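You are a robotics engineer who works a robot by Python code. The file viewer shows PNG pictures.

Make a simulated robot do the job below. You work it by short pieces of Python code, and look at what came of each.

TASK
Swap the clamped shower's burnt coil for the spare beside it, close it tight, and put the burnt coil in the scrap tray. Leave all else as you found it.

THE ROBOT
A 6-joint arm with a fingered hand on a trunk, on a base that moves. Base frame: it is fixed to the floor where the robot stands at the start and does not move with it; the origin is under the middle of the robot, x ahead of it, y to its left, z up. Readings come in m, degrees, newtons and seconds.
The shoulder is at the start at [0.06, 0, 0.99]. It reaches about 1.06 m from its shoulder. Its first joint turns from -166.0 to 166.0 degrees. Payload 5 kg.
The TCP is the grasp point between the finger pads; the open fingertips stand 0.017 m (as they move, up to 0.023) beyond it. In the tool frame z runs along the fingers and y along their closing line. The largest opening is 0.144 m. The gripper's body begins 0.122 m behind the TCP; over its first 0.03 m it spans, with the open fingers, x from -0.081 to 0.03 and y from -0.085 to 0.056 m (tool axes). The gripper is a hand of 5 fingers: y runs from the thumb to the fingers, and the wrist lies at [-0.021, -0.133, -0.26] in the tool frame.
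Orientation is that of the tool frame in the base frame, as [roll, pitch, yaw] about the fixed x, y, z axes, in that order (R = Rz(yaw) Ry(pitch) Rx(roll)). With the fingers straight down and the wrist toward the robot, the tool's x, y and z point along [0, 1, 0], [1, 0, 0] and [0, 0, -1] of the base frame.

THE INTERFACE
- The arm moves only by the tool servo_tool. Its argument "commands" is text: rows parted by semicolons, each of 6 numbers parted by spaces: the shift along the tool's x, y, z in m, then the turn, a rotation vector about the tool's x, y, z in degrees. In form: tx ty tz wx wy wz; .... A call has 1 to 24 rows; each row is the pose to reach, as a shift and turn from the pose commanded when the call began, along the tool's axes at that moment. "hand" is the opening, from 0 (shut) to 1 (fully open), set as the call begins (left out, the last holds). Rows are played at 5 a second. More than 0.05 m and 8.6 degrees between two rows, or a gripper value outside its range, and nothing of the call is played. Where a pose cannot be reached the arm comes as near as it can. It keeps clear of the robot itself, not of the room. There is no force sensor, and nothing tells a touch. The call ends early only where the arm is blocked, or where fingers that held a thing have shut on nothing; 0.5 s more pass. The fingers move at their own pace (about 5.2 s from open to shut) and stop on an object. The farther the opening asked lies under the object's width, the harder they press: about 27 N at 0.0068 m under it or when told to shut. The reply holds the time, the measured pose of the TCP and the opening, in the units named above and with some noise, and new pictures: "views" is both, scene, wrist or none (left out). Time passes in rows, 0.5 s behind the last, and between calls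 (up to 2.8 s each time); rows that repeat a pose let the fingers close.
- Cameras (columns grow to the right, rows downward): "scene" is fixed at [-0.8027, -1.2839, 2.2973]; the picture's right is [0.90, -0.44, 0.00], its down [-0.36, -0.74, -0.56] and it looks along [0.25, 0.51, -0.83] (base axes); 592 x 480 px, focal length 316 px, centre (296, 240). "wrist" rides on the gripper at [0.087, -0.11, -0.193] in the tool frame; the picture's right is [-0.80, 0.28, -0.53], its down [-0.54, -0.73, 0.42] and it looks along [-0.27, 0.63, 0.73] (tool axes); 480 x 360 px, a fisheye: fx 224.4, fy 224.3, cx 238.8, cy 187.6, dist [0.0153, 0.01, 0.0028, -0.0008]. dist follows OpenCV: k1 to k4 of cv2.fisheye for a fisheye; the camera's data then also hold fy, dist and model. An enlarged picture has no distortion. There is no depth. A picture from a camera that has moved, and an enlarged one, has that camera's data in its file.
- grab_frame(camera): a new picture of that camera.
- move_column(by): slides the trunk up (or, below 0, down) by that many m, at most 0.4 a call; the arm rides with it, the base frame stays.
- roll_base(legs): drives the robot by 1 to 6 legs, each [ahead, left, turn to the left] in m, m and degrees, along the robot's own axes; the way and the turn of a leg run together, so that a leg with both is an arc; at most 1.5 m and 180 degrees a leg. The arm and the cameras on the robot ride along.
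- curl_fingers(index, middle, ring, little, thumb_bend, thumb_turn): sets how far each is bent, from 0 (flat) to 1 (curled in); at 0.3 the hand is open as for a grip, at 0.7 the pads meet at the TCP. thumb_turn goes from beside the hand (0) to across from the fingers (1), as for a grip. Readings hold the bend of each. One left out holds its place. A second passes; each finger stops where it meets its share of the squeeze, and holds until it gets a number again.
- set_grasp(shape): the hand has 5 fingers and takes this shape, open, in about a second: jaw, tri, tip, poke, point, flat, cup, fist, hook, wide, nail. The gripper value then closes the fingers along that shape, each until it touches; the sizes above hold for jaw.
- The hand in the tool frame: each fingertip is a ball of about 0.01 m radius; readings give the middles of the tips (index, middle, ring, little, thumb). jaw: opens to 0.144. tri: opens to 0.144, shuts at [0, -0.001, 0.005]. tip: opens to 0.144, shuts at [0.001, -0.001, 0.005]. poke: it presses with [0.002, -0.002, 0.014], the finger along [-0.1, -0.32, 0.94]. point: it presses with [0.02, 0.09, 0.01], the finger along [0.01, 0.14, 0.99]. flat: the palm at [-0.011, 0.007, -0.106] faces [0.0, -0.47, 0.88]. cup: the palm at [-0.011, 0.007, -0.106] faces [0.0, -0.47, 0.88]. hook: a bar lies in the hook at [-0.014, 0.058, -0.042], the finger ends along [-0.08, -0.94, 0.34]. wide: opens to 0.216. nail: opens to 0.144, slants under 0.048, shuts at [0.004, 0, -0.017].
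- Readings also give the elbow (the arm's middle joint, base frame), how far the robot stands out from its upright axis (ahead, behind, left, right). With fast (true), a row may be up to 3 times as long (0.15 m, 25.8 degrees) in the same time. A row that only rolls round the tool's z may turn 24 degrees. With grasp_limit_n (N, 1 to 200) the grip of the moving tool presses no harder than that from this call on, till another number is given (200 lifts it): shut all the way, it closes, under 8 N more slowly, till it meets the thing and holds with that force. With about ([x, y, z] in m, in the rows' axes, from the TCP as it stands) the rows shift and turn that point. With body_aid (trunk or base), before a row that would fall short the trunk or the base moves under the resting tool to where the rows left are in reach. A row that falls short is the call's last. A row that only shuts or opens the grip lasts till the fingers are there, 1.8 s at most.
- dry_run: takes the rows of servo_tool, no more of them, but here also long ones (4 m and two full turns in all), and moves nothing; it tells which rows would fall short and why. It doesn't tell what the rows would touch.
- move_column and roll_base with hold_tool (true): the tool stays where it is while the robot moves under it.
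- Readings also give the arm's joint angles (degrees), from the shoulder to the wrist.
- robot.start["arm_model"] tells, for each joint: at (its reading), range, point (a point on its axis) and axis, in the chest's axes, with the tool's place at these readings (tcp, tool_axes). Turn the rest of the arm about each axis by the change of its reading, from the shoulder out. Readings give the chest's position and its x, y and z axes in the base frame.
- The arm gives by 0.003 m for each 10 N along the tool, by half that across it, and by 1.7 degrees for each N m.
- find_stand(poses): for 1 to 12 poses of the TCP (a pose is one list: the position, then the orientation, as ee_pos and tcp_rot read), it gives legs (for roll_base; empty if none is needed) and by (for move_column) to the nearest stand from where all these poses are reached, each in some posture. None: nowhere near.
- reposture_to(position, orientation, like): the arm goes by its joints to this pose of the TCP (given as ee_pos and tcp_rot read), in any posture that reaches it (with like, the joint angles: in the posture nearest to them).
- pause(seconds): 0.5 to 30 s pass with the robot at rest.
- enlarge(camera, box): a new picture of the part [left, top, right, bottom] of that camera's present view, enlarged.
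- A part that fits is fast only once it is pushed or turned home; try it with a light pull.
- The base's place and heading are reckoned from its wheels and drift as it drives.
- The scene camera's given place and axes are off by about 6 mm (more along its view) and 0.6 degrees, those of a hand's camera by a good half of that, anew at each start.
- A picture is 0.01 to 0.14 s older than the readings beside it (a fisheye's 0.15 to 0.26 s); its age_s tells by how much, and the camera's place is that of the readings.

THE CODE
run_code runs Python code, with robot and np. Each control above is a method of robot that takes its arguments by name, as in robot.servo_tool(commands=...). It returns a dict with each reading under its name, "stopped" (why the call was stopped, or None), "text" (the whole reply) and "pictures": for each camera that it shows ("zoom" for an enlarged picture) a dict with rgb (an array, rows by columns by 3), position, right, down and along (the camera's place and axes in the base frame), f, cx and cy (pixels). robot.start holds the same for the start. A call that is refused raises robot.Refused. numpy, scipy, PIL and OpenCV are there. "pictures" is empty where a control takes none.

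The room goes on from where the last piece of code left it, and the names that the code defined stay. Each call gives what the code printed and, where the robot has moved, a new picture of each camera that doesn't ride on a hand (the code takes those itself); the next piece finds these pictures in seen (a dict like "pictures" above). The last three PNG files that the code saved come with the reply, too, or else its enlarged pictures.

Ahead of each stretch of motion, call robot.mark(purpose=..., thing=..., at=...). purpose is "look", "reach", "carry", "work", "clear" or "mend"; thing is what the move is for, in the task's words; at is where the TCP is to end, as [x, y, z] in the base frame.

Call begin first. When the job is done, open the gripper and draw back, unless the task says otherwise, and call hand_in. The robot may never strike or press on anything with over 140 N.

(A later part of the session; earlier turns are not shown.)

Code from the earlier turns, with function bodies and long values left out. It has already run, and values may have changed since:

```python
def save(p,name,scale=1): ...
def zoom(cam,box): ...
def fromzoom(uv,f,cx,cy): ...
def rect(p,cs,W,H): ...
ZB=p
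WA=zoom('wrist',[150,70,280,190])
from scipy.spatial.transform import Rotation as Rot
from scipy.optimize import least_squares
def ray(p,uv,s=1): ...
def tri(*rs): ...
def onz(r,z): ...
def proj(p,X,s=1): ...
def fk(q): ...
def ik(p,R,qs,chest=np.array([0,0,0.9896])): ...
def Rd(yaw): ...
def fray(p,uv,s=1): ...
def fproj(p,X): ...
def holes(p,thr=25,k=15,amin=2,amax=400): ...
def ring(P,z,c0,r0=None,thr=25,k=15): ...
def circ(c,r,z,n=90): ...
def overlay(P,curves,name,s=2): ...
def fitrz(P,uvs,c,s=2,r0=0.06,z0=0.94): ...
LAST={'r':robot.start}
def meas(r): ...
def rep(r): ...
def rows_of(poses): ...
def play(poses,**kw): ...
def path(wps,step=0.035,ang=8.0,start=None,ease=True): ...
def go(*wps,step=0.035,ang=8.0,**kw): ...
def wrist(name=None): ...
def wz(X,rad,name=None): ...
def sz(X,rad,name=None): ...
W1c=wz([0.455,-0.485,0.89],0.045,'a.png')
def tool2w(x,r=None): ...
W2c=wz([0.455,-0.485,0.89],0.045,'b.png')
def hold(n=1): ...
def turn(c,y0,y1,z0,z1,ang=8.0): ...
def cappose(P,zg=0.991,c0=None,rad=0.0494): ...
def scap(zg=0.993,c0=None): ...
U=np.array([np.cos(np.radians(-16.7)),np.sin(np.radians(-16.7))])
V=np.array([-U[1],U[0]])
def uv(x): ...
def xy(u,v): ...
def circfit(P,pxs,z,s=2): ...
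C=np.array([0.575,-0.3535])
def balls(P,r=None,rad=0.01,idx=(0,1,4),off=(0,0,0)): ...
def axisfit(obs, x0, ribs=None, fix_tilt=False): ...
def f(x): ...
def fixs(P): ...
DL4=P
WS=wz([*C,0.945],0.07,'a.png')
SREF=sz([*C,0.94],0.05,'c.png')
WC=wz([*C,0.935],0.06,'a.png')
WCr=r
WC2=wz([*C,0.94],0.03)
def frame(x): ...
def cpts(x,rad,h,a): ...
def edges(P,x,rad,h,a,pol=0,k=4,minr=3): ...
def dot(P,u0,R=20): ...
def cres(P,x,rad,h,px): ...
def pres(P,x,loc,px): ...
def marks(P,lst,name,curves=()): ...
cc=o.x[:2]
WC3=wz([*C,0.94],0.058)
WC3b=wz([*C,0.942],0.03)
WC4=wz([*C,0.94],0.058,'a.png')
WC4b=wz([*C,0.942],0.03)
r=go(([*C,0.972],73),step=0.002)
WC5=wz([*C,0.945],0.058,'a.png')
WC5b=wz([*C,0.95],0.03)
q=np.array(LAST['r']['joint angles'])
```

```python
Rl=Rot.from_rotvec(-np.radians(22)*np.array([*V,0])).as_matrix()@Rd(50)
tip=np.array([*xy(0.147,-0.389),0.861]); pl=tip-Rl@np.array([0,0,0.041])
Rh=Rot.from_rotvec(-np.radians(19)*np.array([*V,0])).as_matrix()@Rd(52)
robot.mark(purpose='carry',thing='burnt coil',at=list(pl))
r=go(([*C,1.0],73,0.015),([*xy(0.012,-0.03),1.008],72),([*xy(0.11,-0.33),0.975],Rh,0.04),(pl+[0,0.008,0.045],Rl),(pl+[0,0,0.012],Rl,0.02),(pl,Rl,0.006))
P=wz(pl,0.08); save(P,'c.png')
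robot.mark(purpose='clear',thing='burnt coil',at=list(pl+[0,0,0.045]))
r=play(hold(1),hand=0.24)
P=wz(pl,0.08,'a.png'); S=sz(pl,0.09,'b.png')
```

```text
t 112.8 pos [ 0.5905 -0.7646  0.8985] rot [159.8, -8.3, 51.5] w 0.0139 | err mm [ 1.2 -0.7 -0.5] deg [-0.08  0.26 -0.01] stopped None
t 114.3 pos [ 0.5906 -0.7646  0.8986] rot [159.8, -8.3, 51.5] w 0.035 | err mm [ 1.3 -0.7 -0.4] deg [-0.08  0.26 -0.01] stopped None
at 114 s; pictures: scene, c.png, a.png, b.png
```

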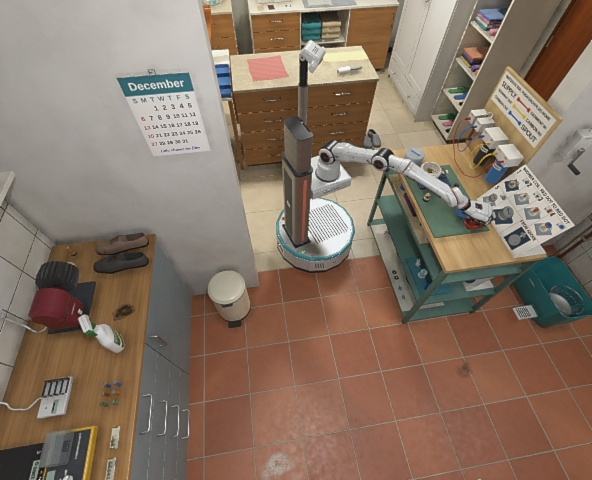

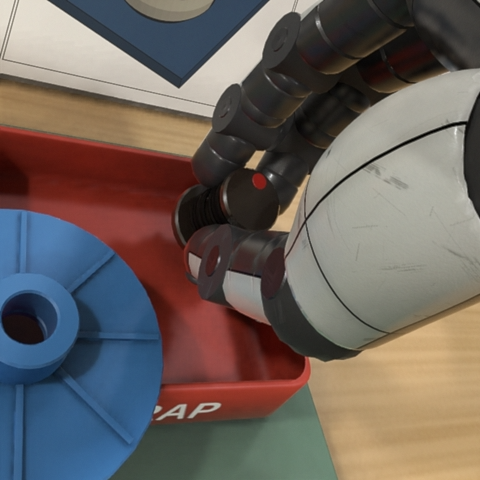

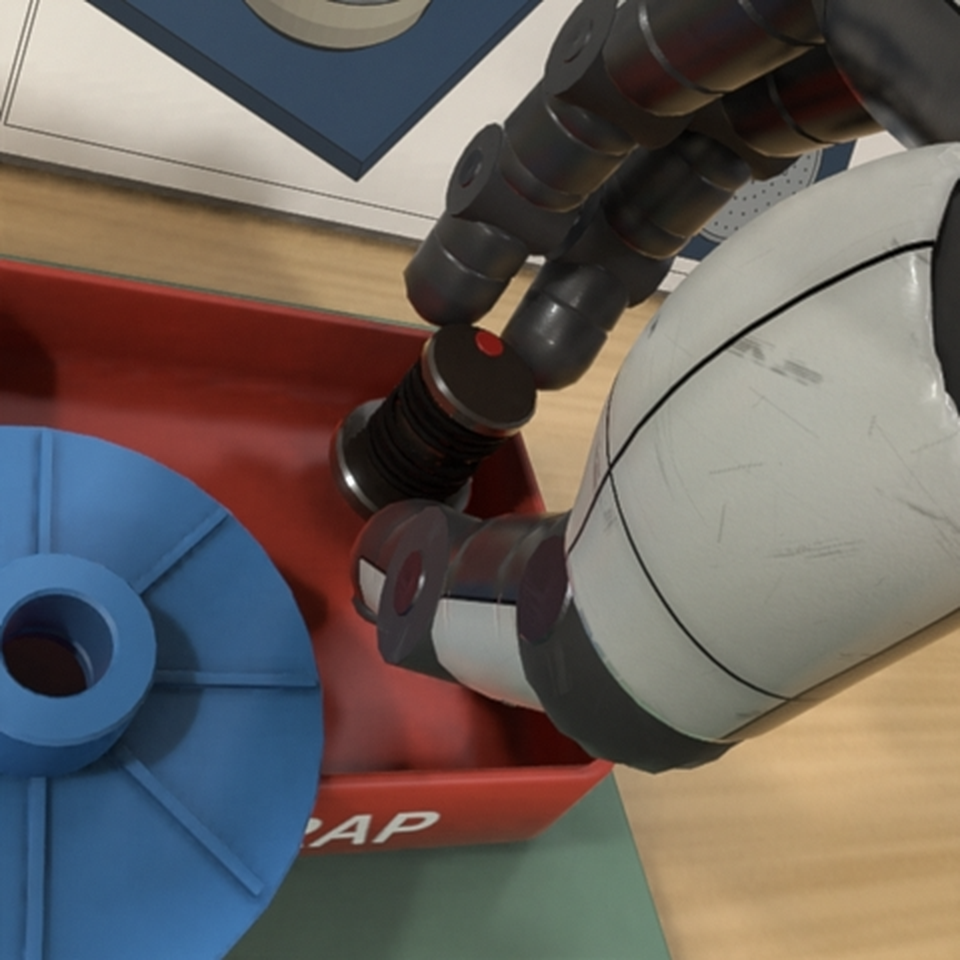

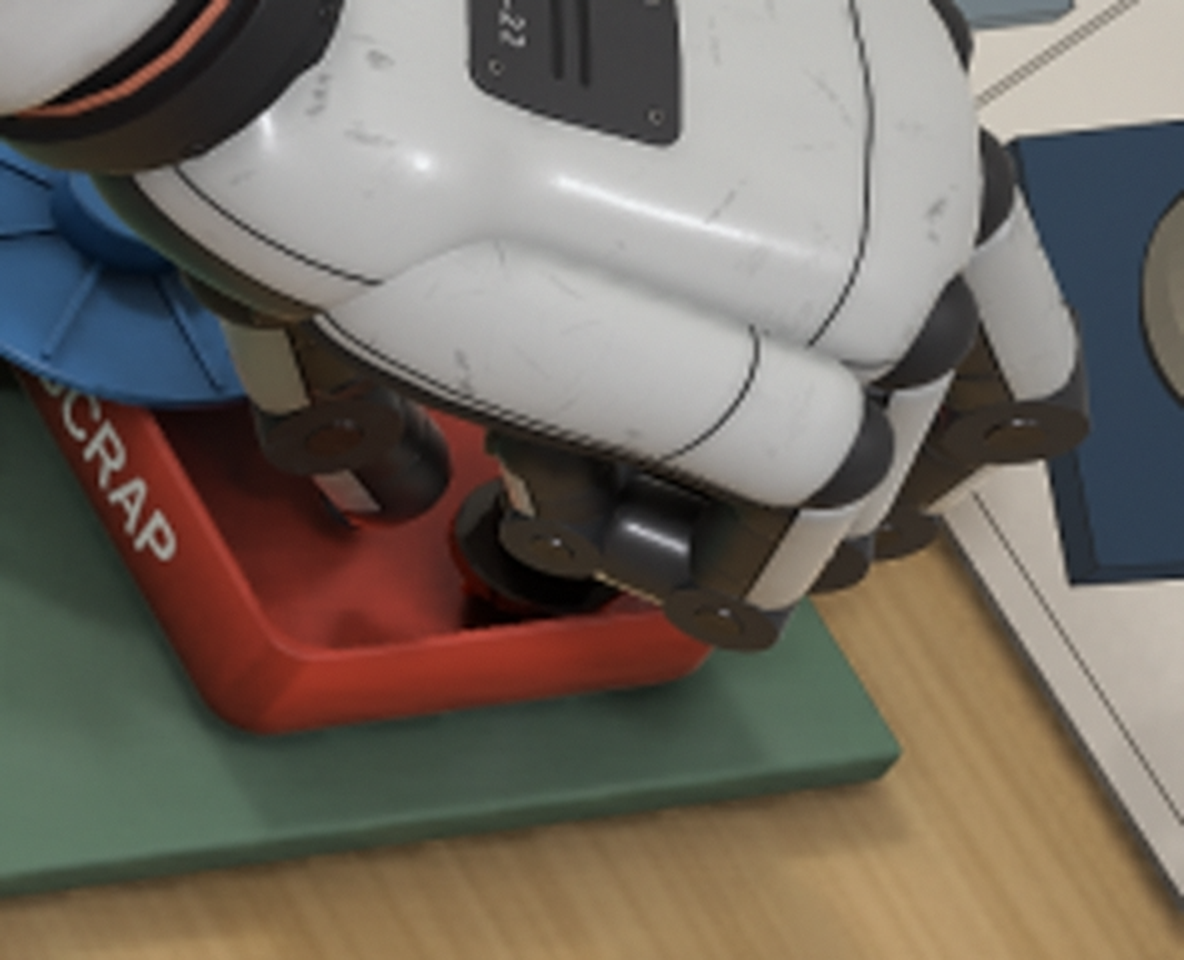

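```python
SP=np.array([0.4605,-0.487])
robot.mark(purpose='reach',thing='spare coil',at=[*SP,0.897])
r=go((pl+[0,0,0.035],Rl,0.018),([*xy(0.10,-0.35),0.96],Rh),([*(SP+[0.005,-0.02]),0.955],72,0.04),([*SP,0.935],73,0.02))
WN=wz([*SP,0.885],0.035,'a.png'); WNr=r; S=sz([*xy(0.03,-0.27),0.88],0.14,'b.png'); WB0=wz([*C,0.93],0.06,'c.png')
```

```text
t 117.8 pos [ 0.4608 -0.4876  0.9345] rot [-179.7, -0.1, 73.1] w 0.035 | err mm [ 0.3 -0.6 -0.5] deg [0.18 0.26 0.1 ] stopped None
at 118 s; pictures: scene, a.png, b.png, c.png
```

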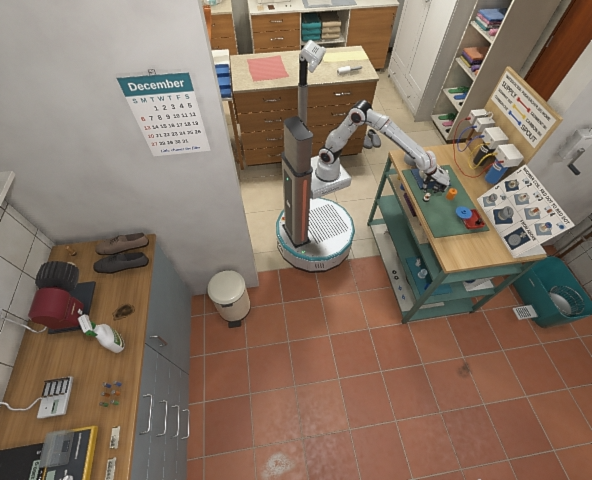

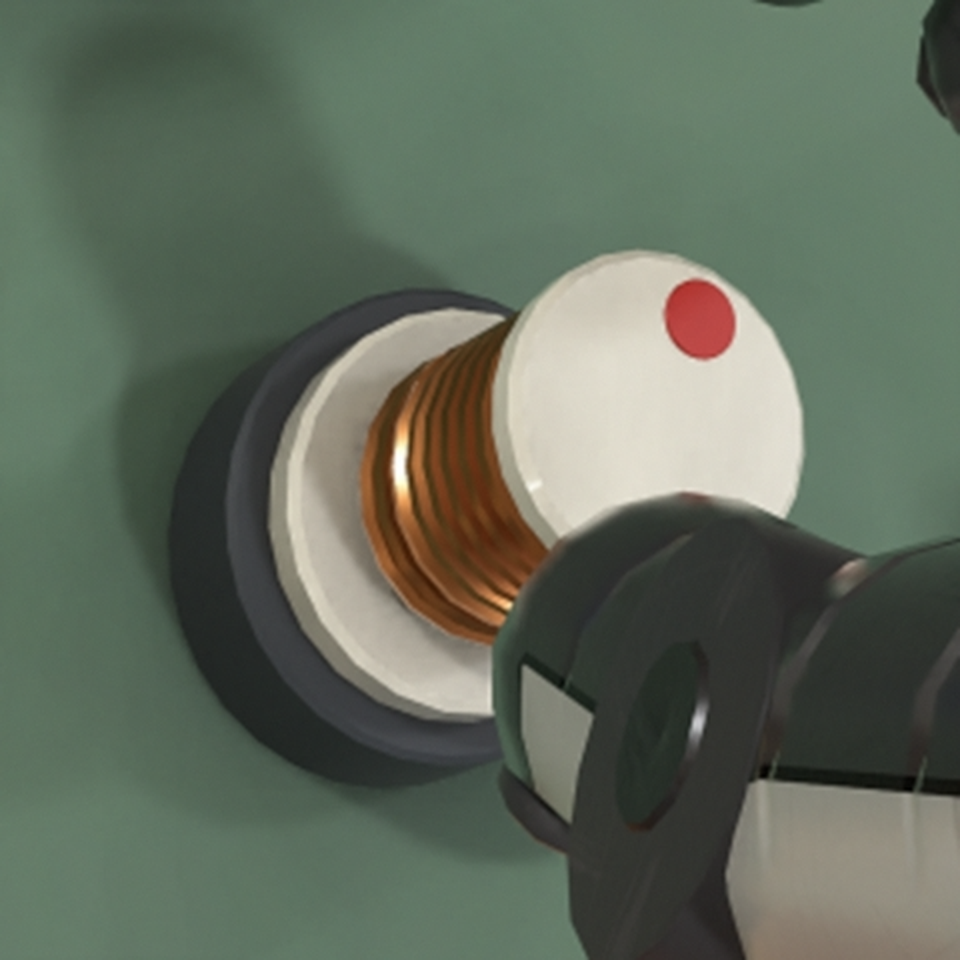

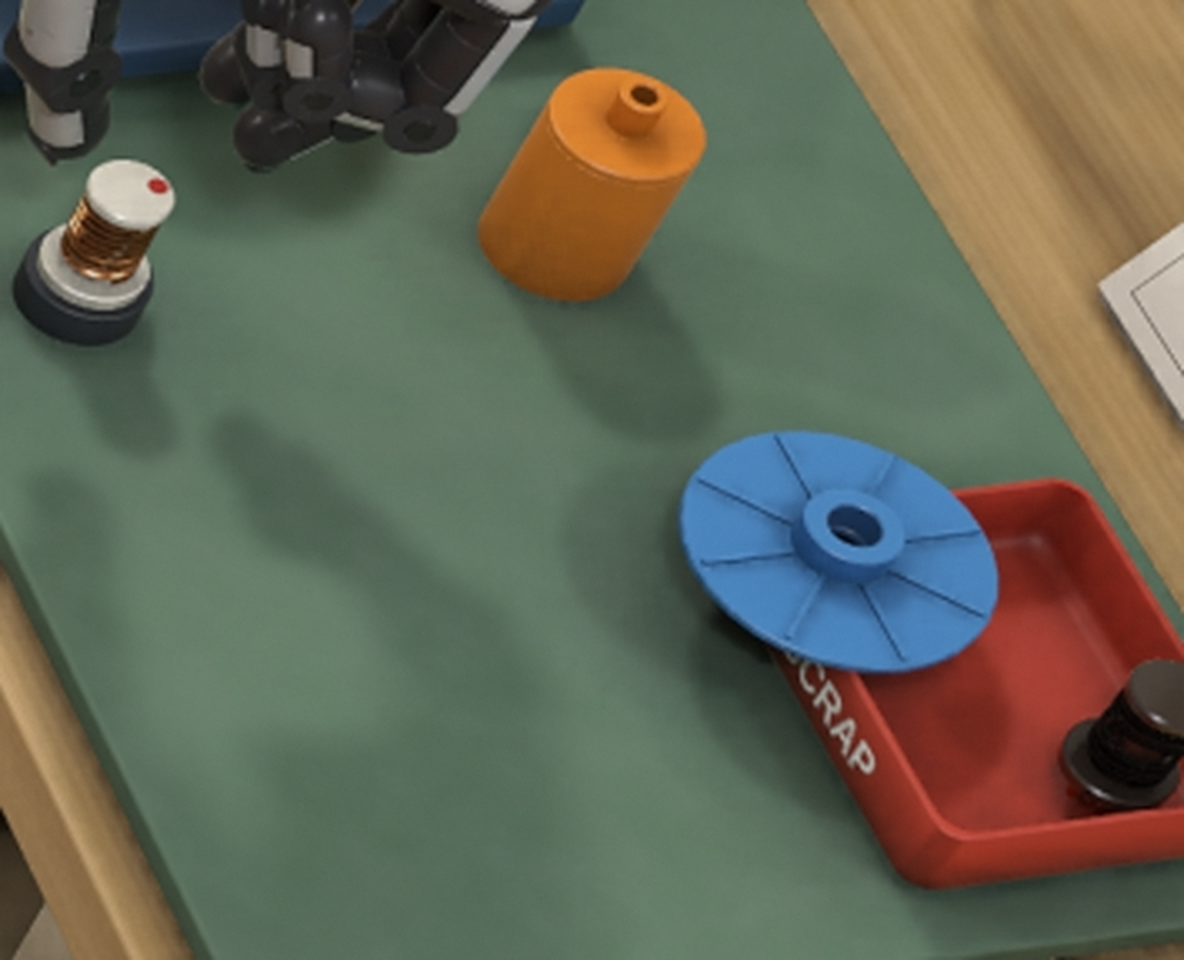

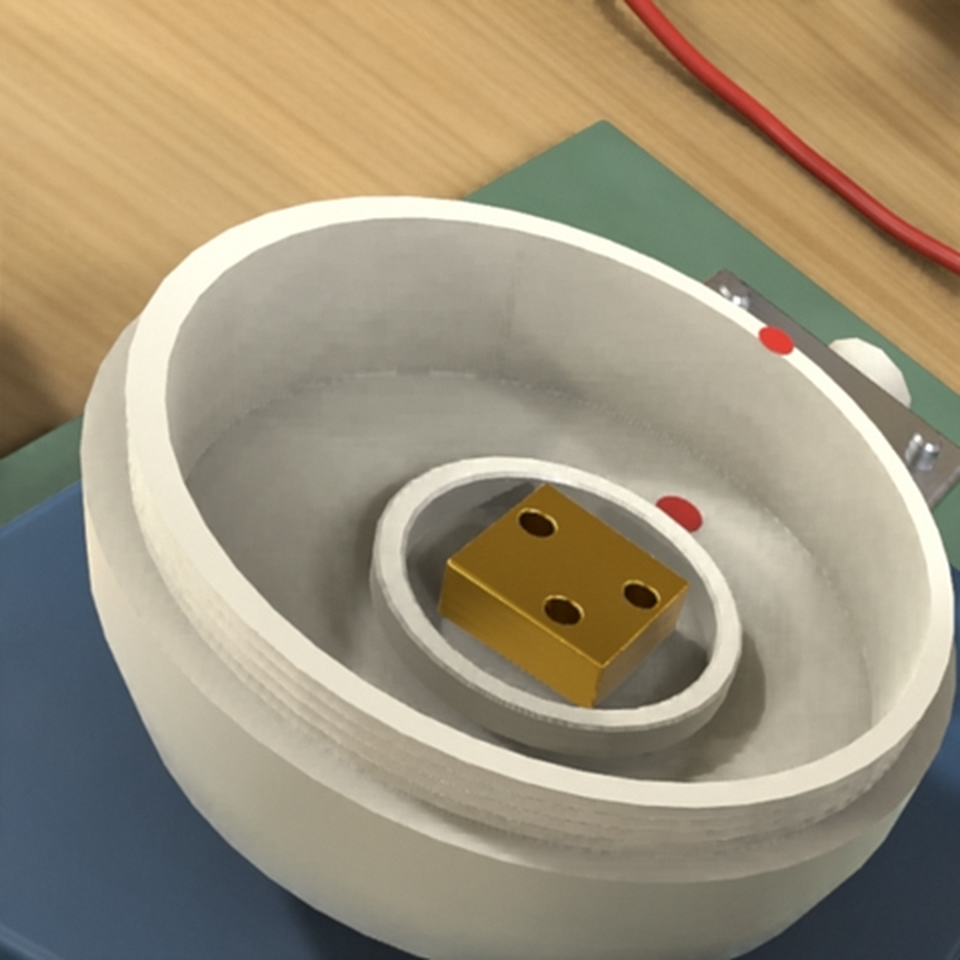

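```python
dN=dot(WN,np.array([700,319])/2,R=28)
print(tri(ray(WN,dN),ray(W1c,(496,336),2),ray(W2c,(437,431),2),ray(WA,(687,774),2)))
a=circfit(WN,[(507,400),(525,310),(580,266),(640,250),(720,272),(780,335),(804,430),(790,510),(530,500)],0.902); print(a)
def camaz(P,x): d=P['position'][:2]-x[:2]; return np.degrees(np.arctan2(d[1],d[0]))-x[5]
G=dict(rt=0.012,rf=0.016,h1=-0.0007,h2=-0.003,h3=-0.036,rd=0.0085)
def coil_edges(P,x,G,k=4,pol=-1,minr=15):
    az=camaz(P,x)
    return [edges(P,x,G['rt'],G['h1'],az+np.arange(95,266,3),pol,k,minr),edges(P,x,G['rt'],G['h2'],az+np.arange(-75,76,3),pol,k,minr),edges(P,x,G['rf'],G['h3'],az+np.arange(-85,86,2),pol,k,minr)]
def coil_res(P,x,G,E,d):
    return np.r_[cres(P,x,G['rt'],G['h1'],E[0]),cres(P,x,G['rt'],G['h2'],E[1]),cres(P,x,G['rf'],G['h3'],E[2]),pres(P,x,[G['rd'],0,0.0002],d)]
x=np.array([*a[0],0.9025,0.25,-0.2,-15.])
for k in [8,3]:
    E=coil_edges(WN,x,G,k)
    def un(y): return np.array([y[0],y[1],0.9025,0.25,-0.2,y[2]]),dict(G,rt=y[3],rf=y[4],h2=y[5],h3=y[6],rd=y[7])
    o=least_squares(lambda y:coil_res(WN,*un(y),E,dN),[x[0],x[1],x[5],G['rt'],G['rf'],G['h2'],G['h3'],G['rd']],x_scale=[.001,.001,1]+[.001]*5,loss='cauchy',f_scale=0.1)
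    x,G=un(o.x); print(x,G,np.median(abs(o.fun)))
XN=x
marks(WN,E+[dN],'a.png')
p,R=meas(WNr); print('spare in tool',R.T@(x[:3]-p))
p,R=meas(WCr); print('burnt in tool at hover',R.T@(np.array([*cc,0.961])-p))
```

```text
(array([ 0.4679, -0.4917,  0.9027]), [0.0014, 0.0011, 0.0011, 0.0015])
(array([ 0.461 , -0.4908]), 0.01245, 0.00017)
[  0.4608  -0.4908   0.9025   0.25    -0.2    -17.1459] {'rt': np.float64(0.012424176104643012), 'rf': np.float64(0.015540861018544539), 'h1': -0.0007, 'h2': np.float64(-0.00263666146048739), 'h3': np.float64(-0.03501903900914293), 'rd': np.float64(0.008108629821932474)} 0.03919205405531617
[  0.4608  -0.4908   0.9025   0.25    -0.2    -17.1585] {'rt': np.float64(0.012437871346322162), 'rf': np.float64(0.01561214757971112), 'h1': -0.0007, 'h2': np.float64(-0.002582382250447613), 'h3': np.float64(-0.03482754171951283), 'rd': np.float64(0.00812829475646279)} 0.03883870630484905
spare in tool [-0.0031  0.0011  0.032 ]
burnt in tool at hover [-0.0003  0.0024  0.0386]
at 118 s; pictures: a.png
```

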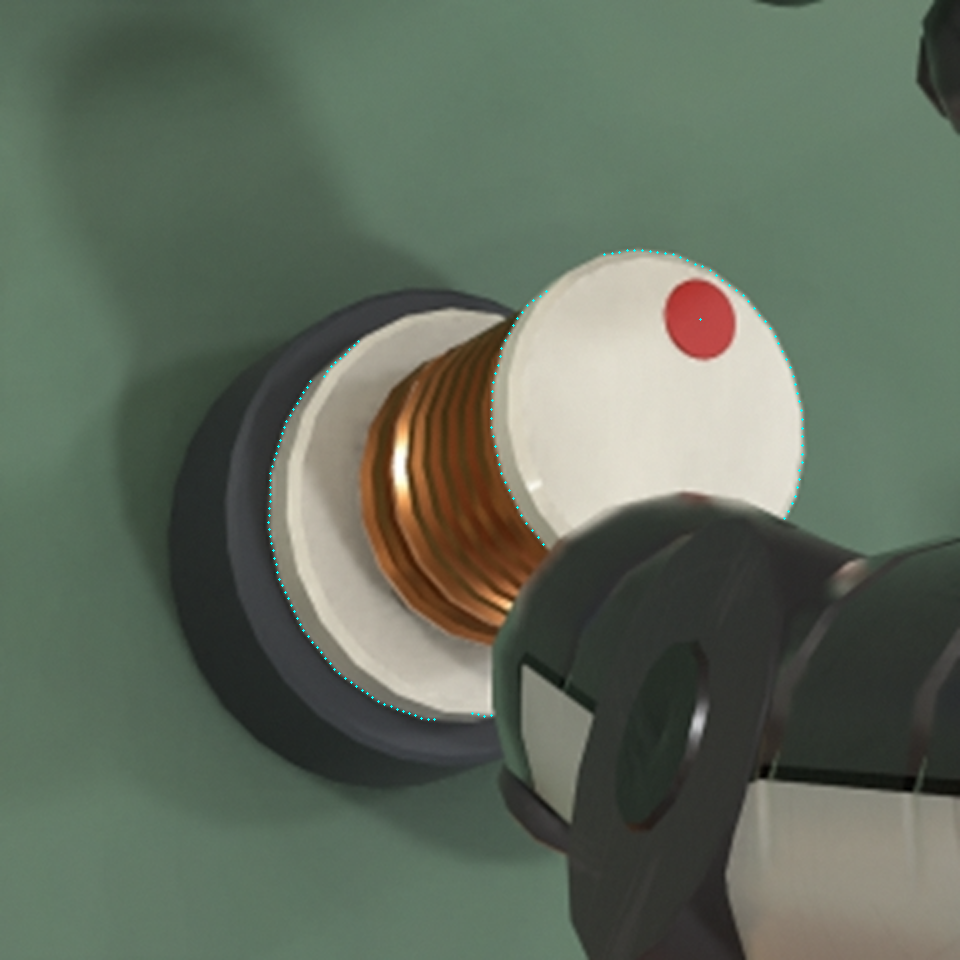

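```python
def topfit(P,x,pol,free_r=True):
    x=np.array(x,float); t,Rm=frame(x); sc=P['f']/((t-P['position'])@P['along'])
    d=dot(P,proj(P,t+Rm@[G['rd'],0,0]),R=0.005*sc); d=dot(P,d,R=0.004*sc)
    x[:2]=onz(ray(P,d),x[2])[:2]-(Rm@[G['rd'],0,0])[:2]; rt=G['rt']
    for k in [6,3]:
        e=edges(P,x,rt,G['h1'],camaz(P,x)+np.arange(92,269,3),pol,k,8)
        o=least_squares(lambda y:cres(P,[y[0],y[1],*x[2:]],y[2],G['h1'],e),[x[0],x[1],rt],x_scale=0.001,loss='cauchy',f_scale=0.1); x[:2]=o.x[:2]; rt=o.x[2]
    D=onz(ray(P,d),x[2]+0.0002)[:2]-x[:2]
    return x,rt,np.linalg.norm(D),np.degrees(np.arctan2(D[1],D[0])),len(e)
print(topfit(WC2,[*cc,0.961,0.25,0,-16.5],1),cc)
print(topfit(WN,XN,-1))
def rimfit(P,c0,z=0.943,rad=0.0524):
    x=np.array([c0[0],c0[1],z,0.25,0,-16.5])
    for k in [10,4,3]:
        e=edges(P,x,rad,0,np.arange(0,360,2),1,k,minr=10)
        o=least_squares(lambda y:np.r_[cres(P,[*y,0],rad,0,e),(y[3]-0.25)*.3,y[4]*.3],x[:5],x_scale=[.001,.001,.001,1,1],loss='cauchy',f_scale=0.1 if k<10 else 0.5); x[:5]=o.x
    return x,len(e),np.median(abs(o.fun))
for P in [WS,WC,WC3,WC4,WC5,WB0]: print(rimfit(P,cc))
print(topfit(WC3b,[*cc,0.961,0.25,0,-16.5],1))
print('scene: burnt',topfit(fixs(SREF),[*C,0.961,0,0,-16.5],1)); print('spare',topfit(fixs(ZB),[*SP,0.9025,0,0,-16.5],-1))
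```

```text
(array([  0.5761,  -0.3543,   0.961 ,   0.25  ,   0.    , -16.5   ]), np.float64(0.012626044680871761), np.float64(0.008299746168976753), np.float64(-17.715265311520145), 59) [ 0.5761 -0.3542]
(array([  0.4608,  -0.4908,   0.9025,   0.25  ,  -0.2   , -17.1585]), np.float64(0.012419555742620396), np.float64(0.008118556535943169), np.float64(-17.492926863462078), 49)
(array([  0.5765,  -0.354 ,   0.9417,   0.2625,  -0.0041, -16.5   ]), 148, np.float64(0.029664269480301347))
(array([  0.5761,  -0.3541,   0.9431,   0.3168,   0.0654, -16.5   ]), 144, np.float64(0.024330026248044895))
(array([  0.5763,  -0.3542,   0.9419,   0.2358,  -0.0728, -16.5   ]), 108, np.float64(0.02813452576886505))
(array([  0.5764,  -0.3545,   0.9431,   0.3803,  -0.0089, -16.5   ]), 107, np.float64(0.030104539511577322))
(array([  0.5773,  -0.3544,   0.9444,   0.3021,  -0.0297, -16.5   ]), 116, np.float64(0.02511824748939115))
(array([  0.5783,  -0.3541,   0.9434,   0.2213,   0.048 , -16.5   ]), 162, np.float64(0.03040232624652861))
(array([  0.5758,  -0.3534,   0.961 ,   0.25  ,   0.    , -16.5   ]), np.float64(0.012550695615271855), np.float64(0.008361209771147946), np.float64(-19.010369097246162), 29)
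scene: burnt (array([  0.5785,  -0.3502,   0.961 ,   0.    ,   0.    , -16.5   ]), np.float64(0.011147941105308763), np.float64(0.007153787322749181), np.float64(-23.808494148287153), 9)
spare (array([  0.4579,  -0.4907,   0.9025,   0.    ,   0.    , -16.5   ]), np.float64(0.012334598729803373), np.float64(0.007920236410788407), np.float64(-17.70173506423462), 59)
at 118 s; pictures: none, as the robot has not moved
```

```python
SP2=SP-0.004*V+0.0002*U
r=go(([*SP2,0.92],73),([*SP2,0.895],73),step=0.01)
WN1=wz([*SP2,0.882],0.03,'a.png'); save(WC3b,'b.png',2)
def camxy(P,u): return np.array([(u[0]-P['cx'])/P['f'],(u[1]-P['cy'])/P['f']])*235
def dotof(P,x):
    t,Rm=frame(x); sc=P['f']/((t-P['position'])@P['along'])
    d=dot(P,proj(P,t+Rm@[G['rd'],0,0]),R=0.006*sc); d=dot(P,d,R=0.004*sc); return dot(P,d,R=0.004*sc)
print(camxy(WN1,dotof(WN1,XN)),camxy(WC3b,dotof(WC3b,[*cc,0.961,0,0,-17])),camxy(WC4b,dotof(WC4b,[*cc,0.961,0,0,-17])),camxy(WC5b,dotof(WC5b,[*cc,0.978,0,0,-17])))
print(topfit(WN1,XN,-1))
```

```text
t 119.2 pos [ 0.4594 -0.4925  0.8944] rot [179.9, -0.1, 73.0] w 0.035 | err mm [-0.1 -1.6 -0.6] deg [ 0.07 -0.12 -0.  ] stopped None
[ 1.3721 41.0726] [ 3.6578 40.027 ] [ 4.9654 39.3519] [ 4.7178 39.0623]
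(array([  0.4579,  -0.4889,   0.9025,   0.25  ,  -0.2   , -17.1585]), np.float64(0.01214011728181985), np.float64(0.00791576490318114), np.float64(-17.26766149566391), 55)
at 119 s; pictures: scene, a.png, b.png
```

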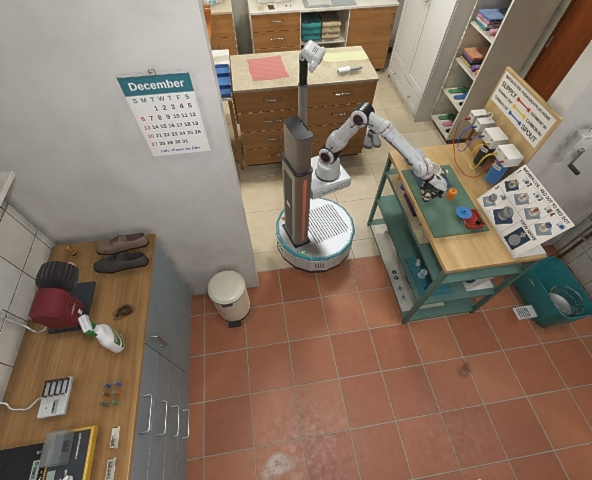

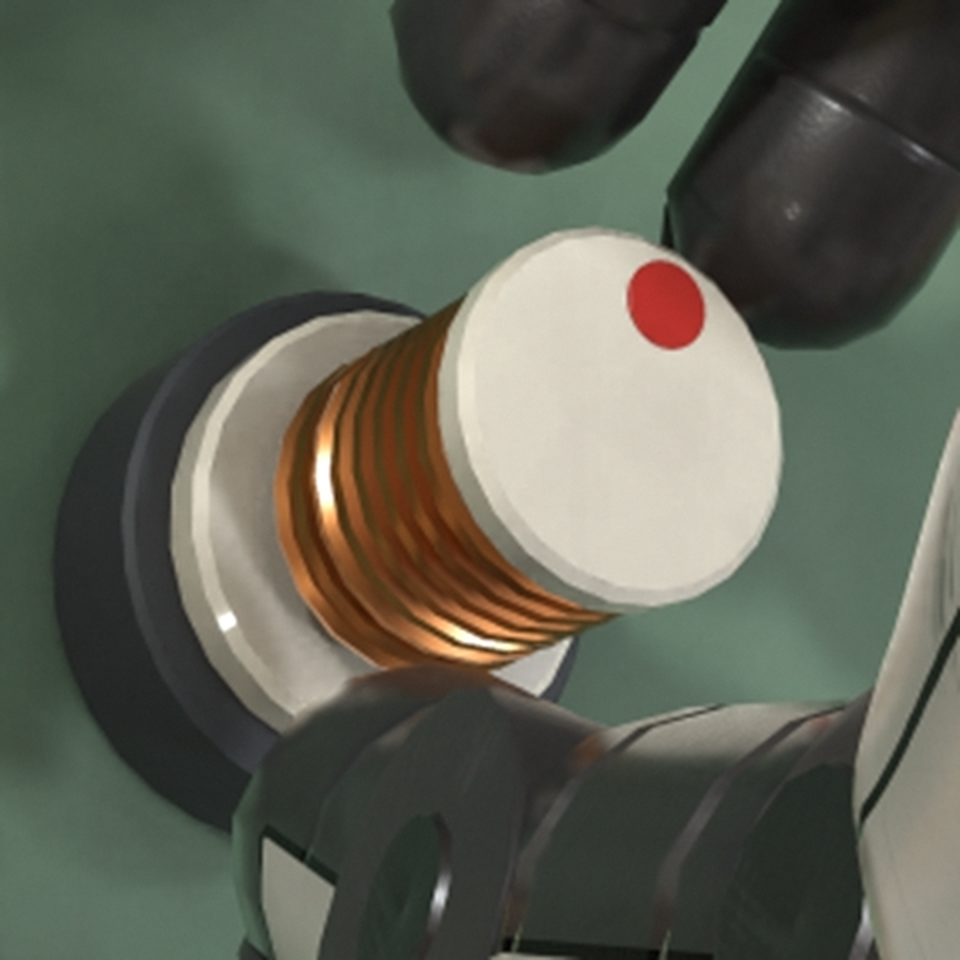

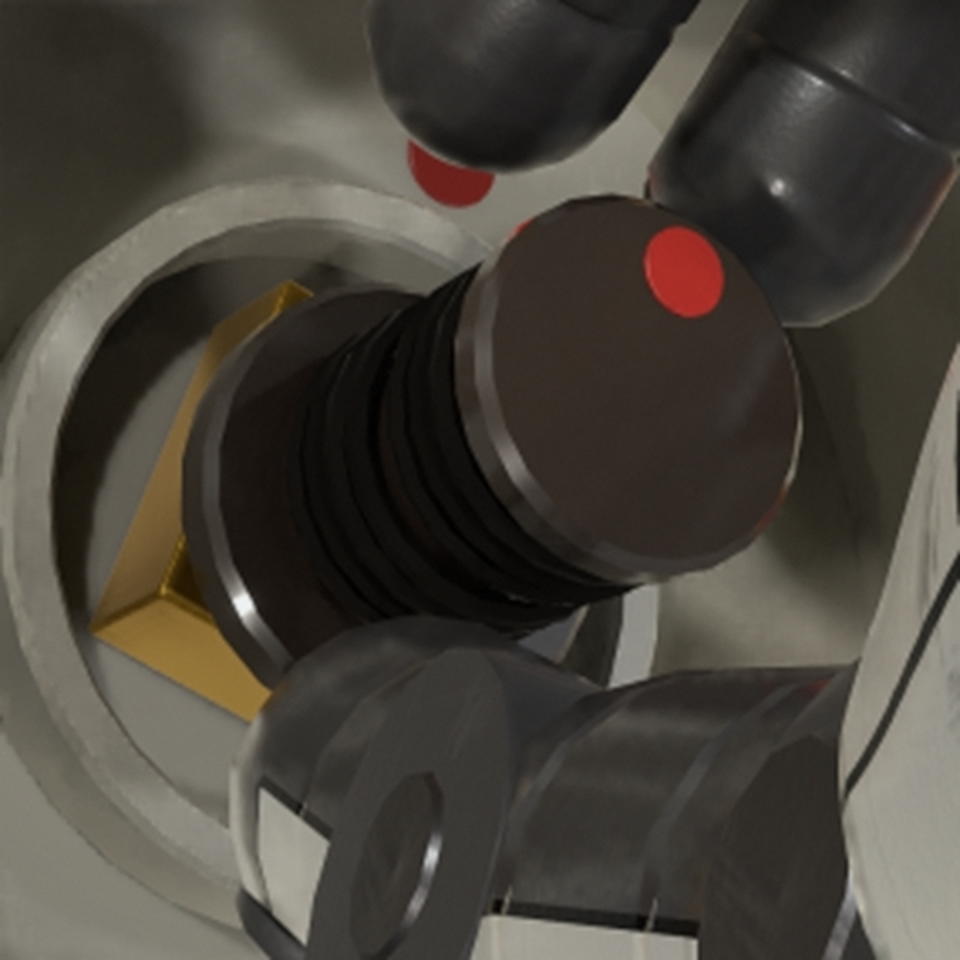

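```python
SP3=SP2+0.0005*V
r=go(([*SP3,0.8915],73))
WN2=wz([*SP3,0.88],0.03); print(camxy(WN2,dotof(WN2,[*XN[:2],0.90,0,0,-17])))
r=play(hold(1),hand=0.0,grasp_limit_n=22)
print(r['fingertips'])
WN3=wz([*SP3,0.88],0.03,'a.png'); print(camxy(WN3,dotof(WN3,[*XN[:2],0.90,0,0,-17])))
robot.mark(purpose='carry',thing='spare coil',at=[*C,0.956])
r=go(([*SP3,0.908],73),step=0.003)
WN4=wz([*SP3,0.892],0.035,'b.png'); print(camxy(WN4,dotof(WN4,[*XN[:2],0.9165,0,0,-17]))); S=sz([*SP3,0.89],0.06,'c.png')
```

```text
t 119.7 pos [ 0.4593 -0.4913  0.8921] rot [179.9, -0.1, 73.0] w 0.035 | err mm [-0.4 -0.9  0.6] deg [ 0.07 -0.12 -0.  ] stopped None
[ 2.2638 40.581 ]
t 121.4 pos [ 0.46   -0.4897  0.8899] rot [179.9, -0.1, 73.0] w 0.0166 | err mm [ 0.3  0.7 -1.6] deg [ 0.07 -0.12 -0.  ] stopped None
[[0.0135, 0.0161, 0.0043], [-0.0133, 0.0172, 0.0045], [-0.0353, -0.0101, -0.0873], [-0.0509, -0.0108, -0.0944], [0.0003, -0.0182, 0.0039]]
[ 5.059 37.873]
t 122.9 pos [ 0.4605 -0.4911  0.9064] rot [179.9, -0.1, 73.0] w 0.0152 | err mm [ 0.8 -0.7 -1.6] deg [ 0.07 -0.12 -0.  ] stopped None
[ 5.2139 37.7464]
at 123 s; pictures: scene, a.png, b.png, c.png
```

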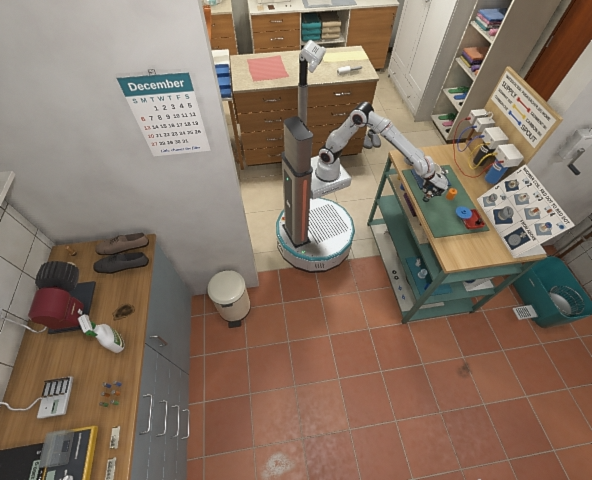

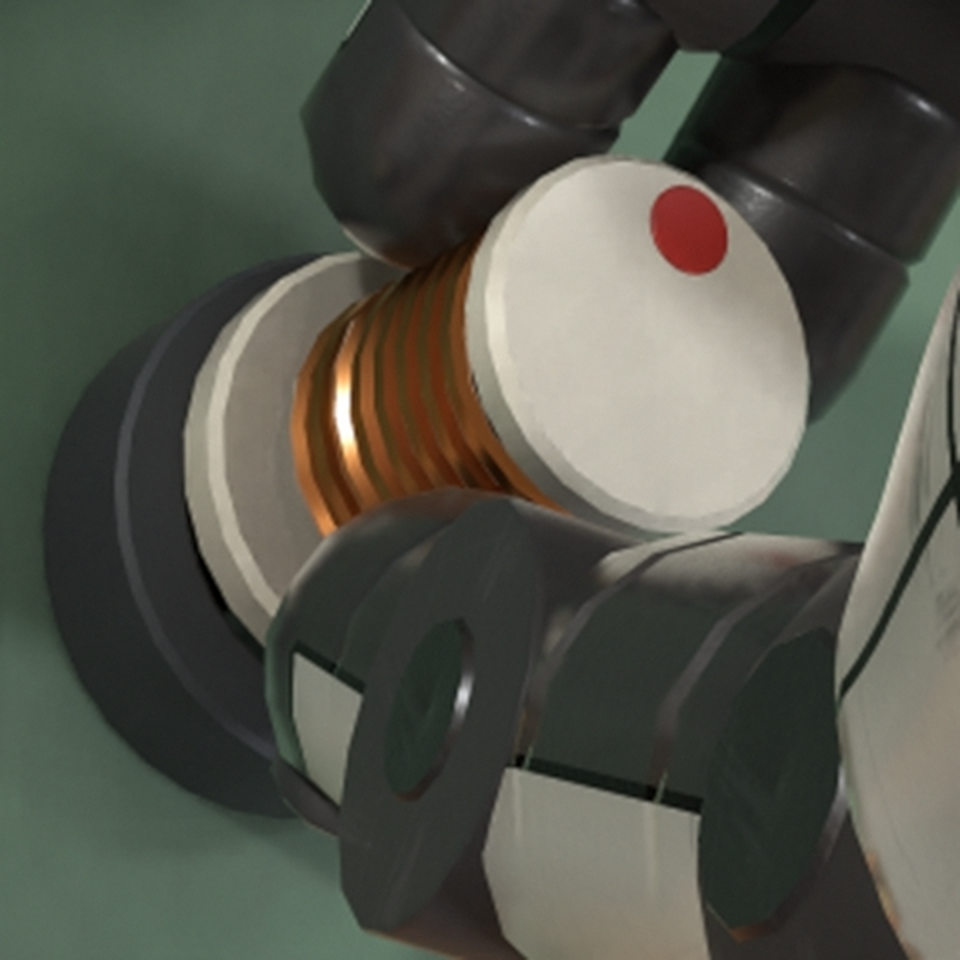

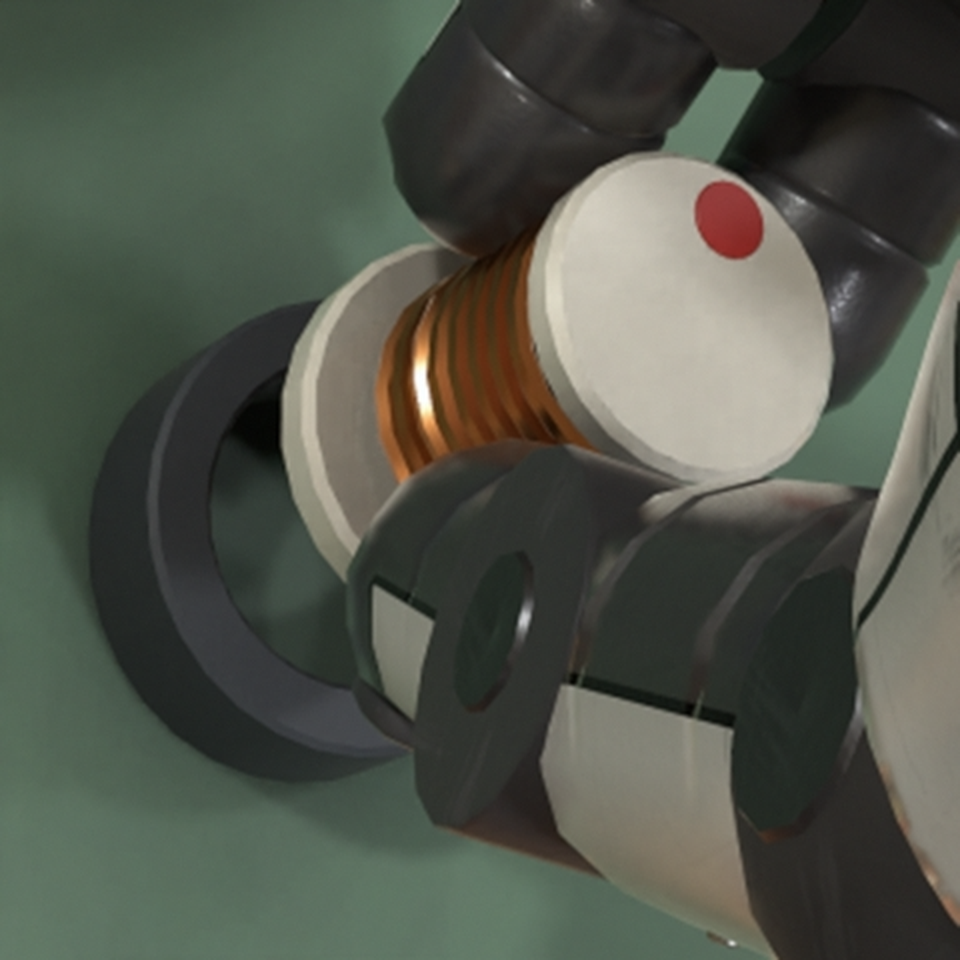

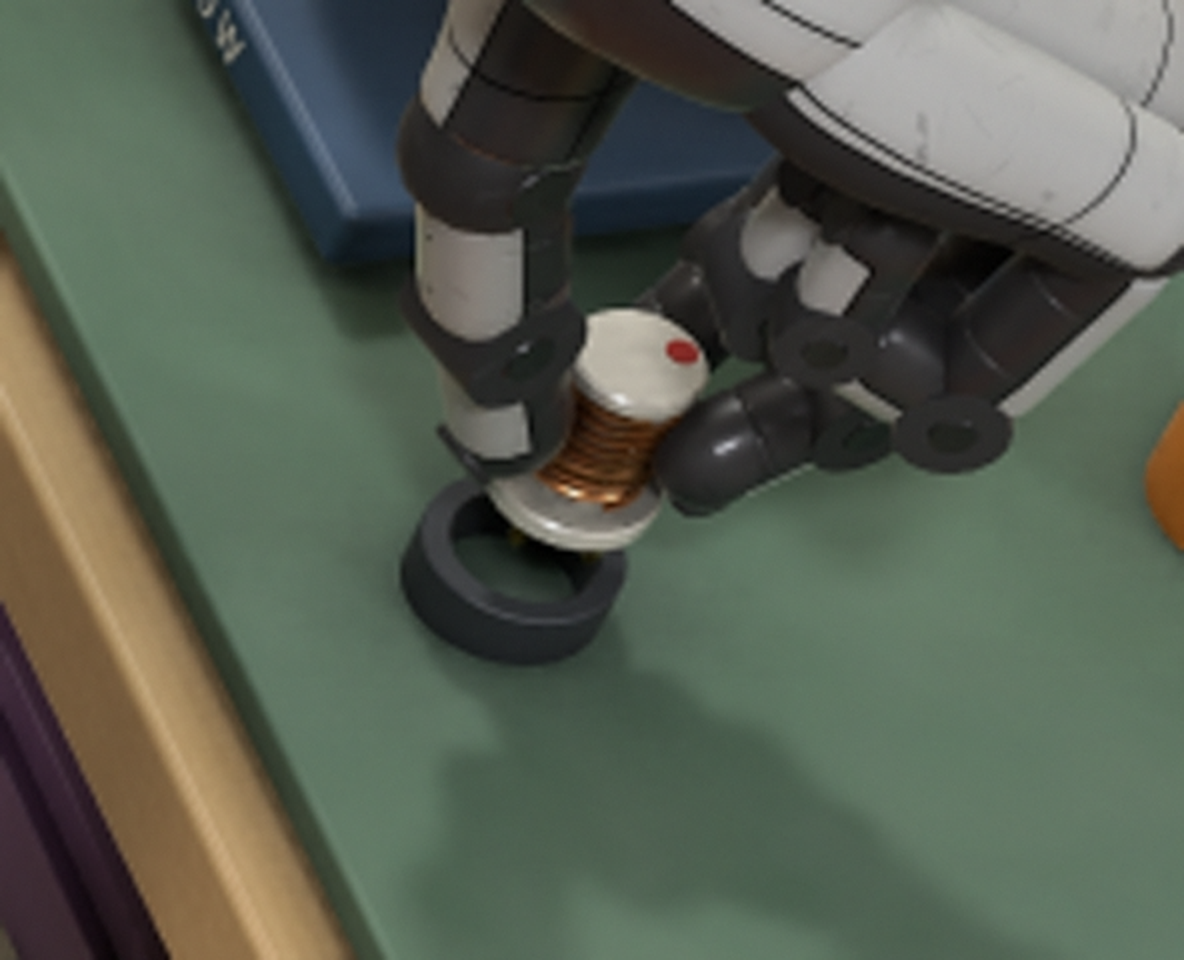

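```python
def pol_res(P,x,rad,h,px,N=None,ph=0,ret=False):
    if len(px)==0: return np.zeros(0)
    t,Rm=frame(x); n=Rm[:,2]; c=t+n*h
    d=P['along']+np.outer((px[:,0]-P['cx'])/P['f'],P['right'])+np.outer((px[:,1]-P['cy'])/P['f'],P['down'])
    X=(P['position']+d*(((c-P['position'])@n)/(d@n))[:,None]-c)@Rm
    rr=np.hypot(X[:,0],X[:,1]); th=np.arctan2(X[:,1],X[:,0])
    if ret: return th,(rr-rad)*1000
    if N: rr=rr*np.cos((th-np.radians(ph))%(2*np.pi/N)-np.pi/N)/np.cos(np.pi/N)
    return (rr-rad)*1000
def coilfit(P,x0,G,upright=False,ks=(10,5,3)):
    x=np.array(x0,float); d=dotof(P,x); t,Rm=frame(x); x[:2]=onz(ray(P,d),x[2])[:2]-(Rm@[G['rd'],0,0])[:2]
    for k in ks:
        E=coil_edges(P,x,G,k)
        o=least_squares(lambda y:np.r_[coil_res(P,y,G,E,d),(y[3:5]-x0[3:5])*(3 if upright else 0.01)],x,x_scale=[.001]*3+[1]*3,loss='cauchy',f_scale=0.15 if k<10 else 0.6); x=o.x
    return x,E,d,np.median(abs(o.fun))
F={}
for n_,P,z in [('WN',WN,0.90),('WN1',WN1,0.90),('WN2',WN2,0.90),('WN3',WN3,0.899),('WN4',WN4,0.915)]:
    x,E,d,m=coilfit(P,np.array([*XN[:2],z,0.2,0,-17]),G); F[n_]=(P,x,E,d); print(n_,x,m)
P,x,E,d=F['WN1']
for e,rad,h in zip(E,[G['rt'],G['rt'],G['rf']],[G['h1'],G['h2'],G['h3']]):
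    th,rs=pol_res(P,x,rad,h,e,ret=True); m=abs(rs)<0.25
    print([(N,round(float(abs(c)),3),round(float(np.degrees(np.angle(c))/N),1)) for N in (16,18,20,22,24) for c in [(rs[m]*np.exp(1j*N*th[m])).mean()]])
marks(WN4,F['WN4'][2],'a.png')
```

```text
WN [  0.4621  -0.4926   0.8989  -1.6605  -1.6476 -17.4879] 0.08159789200820958
WN1 [  0.4615  -0.494    0.8951   3.0828   1.5855 -14.6537] 0.0383100165876225
WN2 [  0.4632  -0.4922   0.8958   3.2735   2.1405 -14.588 ] 0.03359123096067021
WN3 [  0.4626  -0.4896   0.9007   0.6567   0.3377 -15.9002] 0.04380334081295102
WN4 [  0.4667  -0.4946   0.9143   3.2923   3.3391 -15.6071] 0.04417944407819792
[(16, 0.005, 8.5), (18, 0.007, 3.9), (20, 0.006, 0.4), (22, 0.008, 6.3), (24, 0.016, -3.1)]
[(16, 0.003, 4.9), (18, 0.007, -9.8), (20, 0.012, -4.3), (22, 0.023, 1.3), (24, 0.016, -1.9)]
[(16, 0.012, 5.0), (18, 0.009, 9.4), (20, 0.011, -2.2), (22, 0.029, 3.3), (24, 0.027, -3.3)]
at 123 s; pictures: a.png
```

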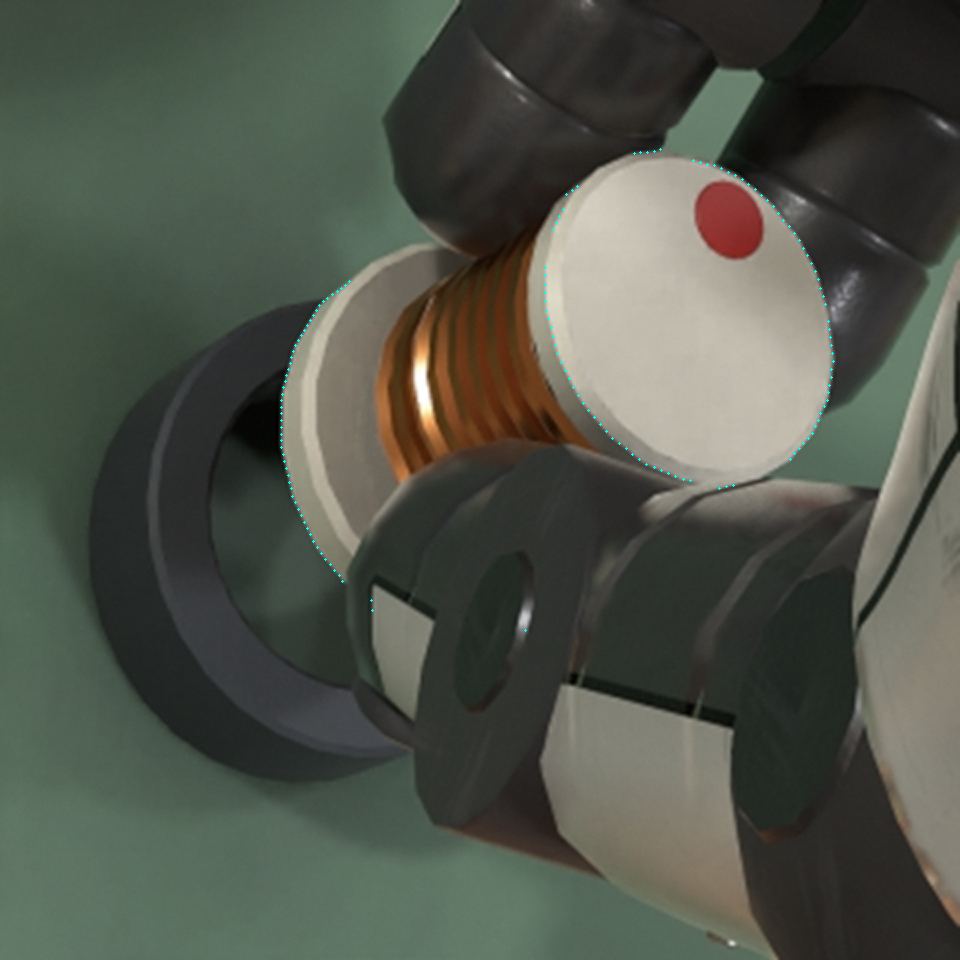

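```python
def lsq(f,x0,sc,**kw):
    x0=np.array(x0,float); sc=np.array(sc,float)
    o=least_squares(lambda d:f(x0+(d-1)*sc),np.ones(len(x0)),diff_step=1e-4,**kw); return x0+(o.x-1)*sc,o
def coilfit(P,x0,G,man=None,ks=(3,2.5),w=0.01):
    x0=np.array(x0,float); x=x0.copy(); d=dotof(P,x); S6=[.001]*3+[1]*3
    if man:
        E=[(np.array(m,float).reshape(-1,2)+.5)/2-.5 for m in man]
        x,o=lsq(lambda y:np.r_[coil_res(P,y,G,E,d),(y[3:5]-x0[3:5])*0.03],x,S6)
    for k in ks:
        E=coil_edges(P,x,G,k)
        x,o=lsq(lambda y:np.r_[coil_res(P,y,G,E,d),(y[3:5]-x0[3:5])*w],x,S6,loss='soft_l1',f_scale=0.05)
    return x,E,d,np.median(abs(o.fun))
print(G)
MAN={'WN':[[(640,250),(720,272),(780,335),(804,430),(790,510)],[(520,315),(493,400),(505,480),(545,545)],[(350,345),(290,420),(269,500),(300,630),(370,695),(430,719)]],
'WN1':[[(600,228),(670,250),(750,325),(782,440),(760,535),(700,592)],[(462,303),(440,385),(460,490),(520,570),(600,610)],[(270,335),(200,410),(171,510),(195,630),(250,705)]],
'WN3':[[(620,156),(690,177),(775,255),(809,380),(780,480)],[(485,235),(466,320),(490,425),(560,505)],[(280,277),(215,345),(184,440),(205,555),(255,635)]],
'WN4':[[(660,152),(730,172),(800,235),(833,350),(805,440)],[(545,220),(527,300),(548,390),(600,450)],[(365,268),(305,330),(281,420),(300,515),(340,575)]]}
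for n_,P,z in [('WN',WN,0.90),('WN1',WN1,0.90),('WN3',WN3,0.899),('WN4',WN4,0.915)]:
    x,E,d,m=coilfit(P,np.array([*XN[:2],z,0.2,0,-17]),G,MAN[n_]); F[n_]=(P,x,E,d); print(n_,x,m,[len(e) for e in E])
P,x,E,d=F['WN1']
for e,rad,h in zip(E,[G['rt'],G['rt'],G['rf']],[G['h1'],G['h2'],G['h3']]):
    th,rs=pol_res(P,x,rad,h,e,ret=True); m=abs(rs)<0.25
    print([(N,round(float(abs(c)),3),round(float(np.degrees(np.angle(c))/N),1)) for N in (16,18,20,22,24) for c in [(rs[m]*np.exp(1j*N*th[m])).mean()]])
marks(WN4,F['WN4'][2]+[F['WN4'][3]],'a.png'); marks(WN1,F['WN1'][2]+[F['WN1'][3]],'b.png')
```

```text
{'rt': np.float64(0.012437871346322162), 'rf': np.float64(0.01561214757971112), 'h1': -0.0007, 'h2': np.float64(-0.002582382250447613), 'h3': np.float64(-0.03482754171951283), 'rd': np.float64(0.00812829475646279)}
WN [  0.4609  -0.4908   0.9024   0.1971  -0.0387 -17.4047] 0.03532175137052618 [48, 33, 74]
WN1 [  0.4593  -0.4908   0.899    0.0043  -0.6482 -17.6388] 0.03844626372217271 [53, 40, 59]
WN3 [  0.4625  -0.4896   0.9007   0.6638   0.26   -15.845 ] 0.04157124867141659 [52, 30, 54]
WN4 [  0.4645  -0.4915   0.9179   0.0895   0.8617 -18.5693] 0.046878745102433075 [52, 32, 55]
[(16, 0.001, -10.8), (18, 0.004, 9.7), (20, 0.008, 0.2), (22, 0.009, -2.1), (24, 0.016, 1.2)]
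[(16, 0.006, -10.9), (18, 0.016, 9.3), (20, 0.008, 6.3), (22, 0.008, 7.1), (24, 0.011, 3.4)]
[(16, 0.017, 9.0), (18, 0.012, -6.2), (20, 0.013, 2.0), (22, 0.025, 7.1), (24, 0.025, 0.4)]
at 123 s; pictures: a.png, b.png
```

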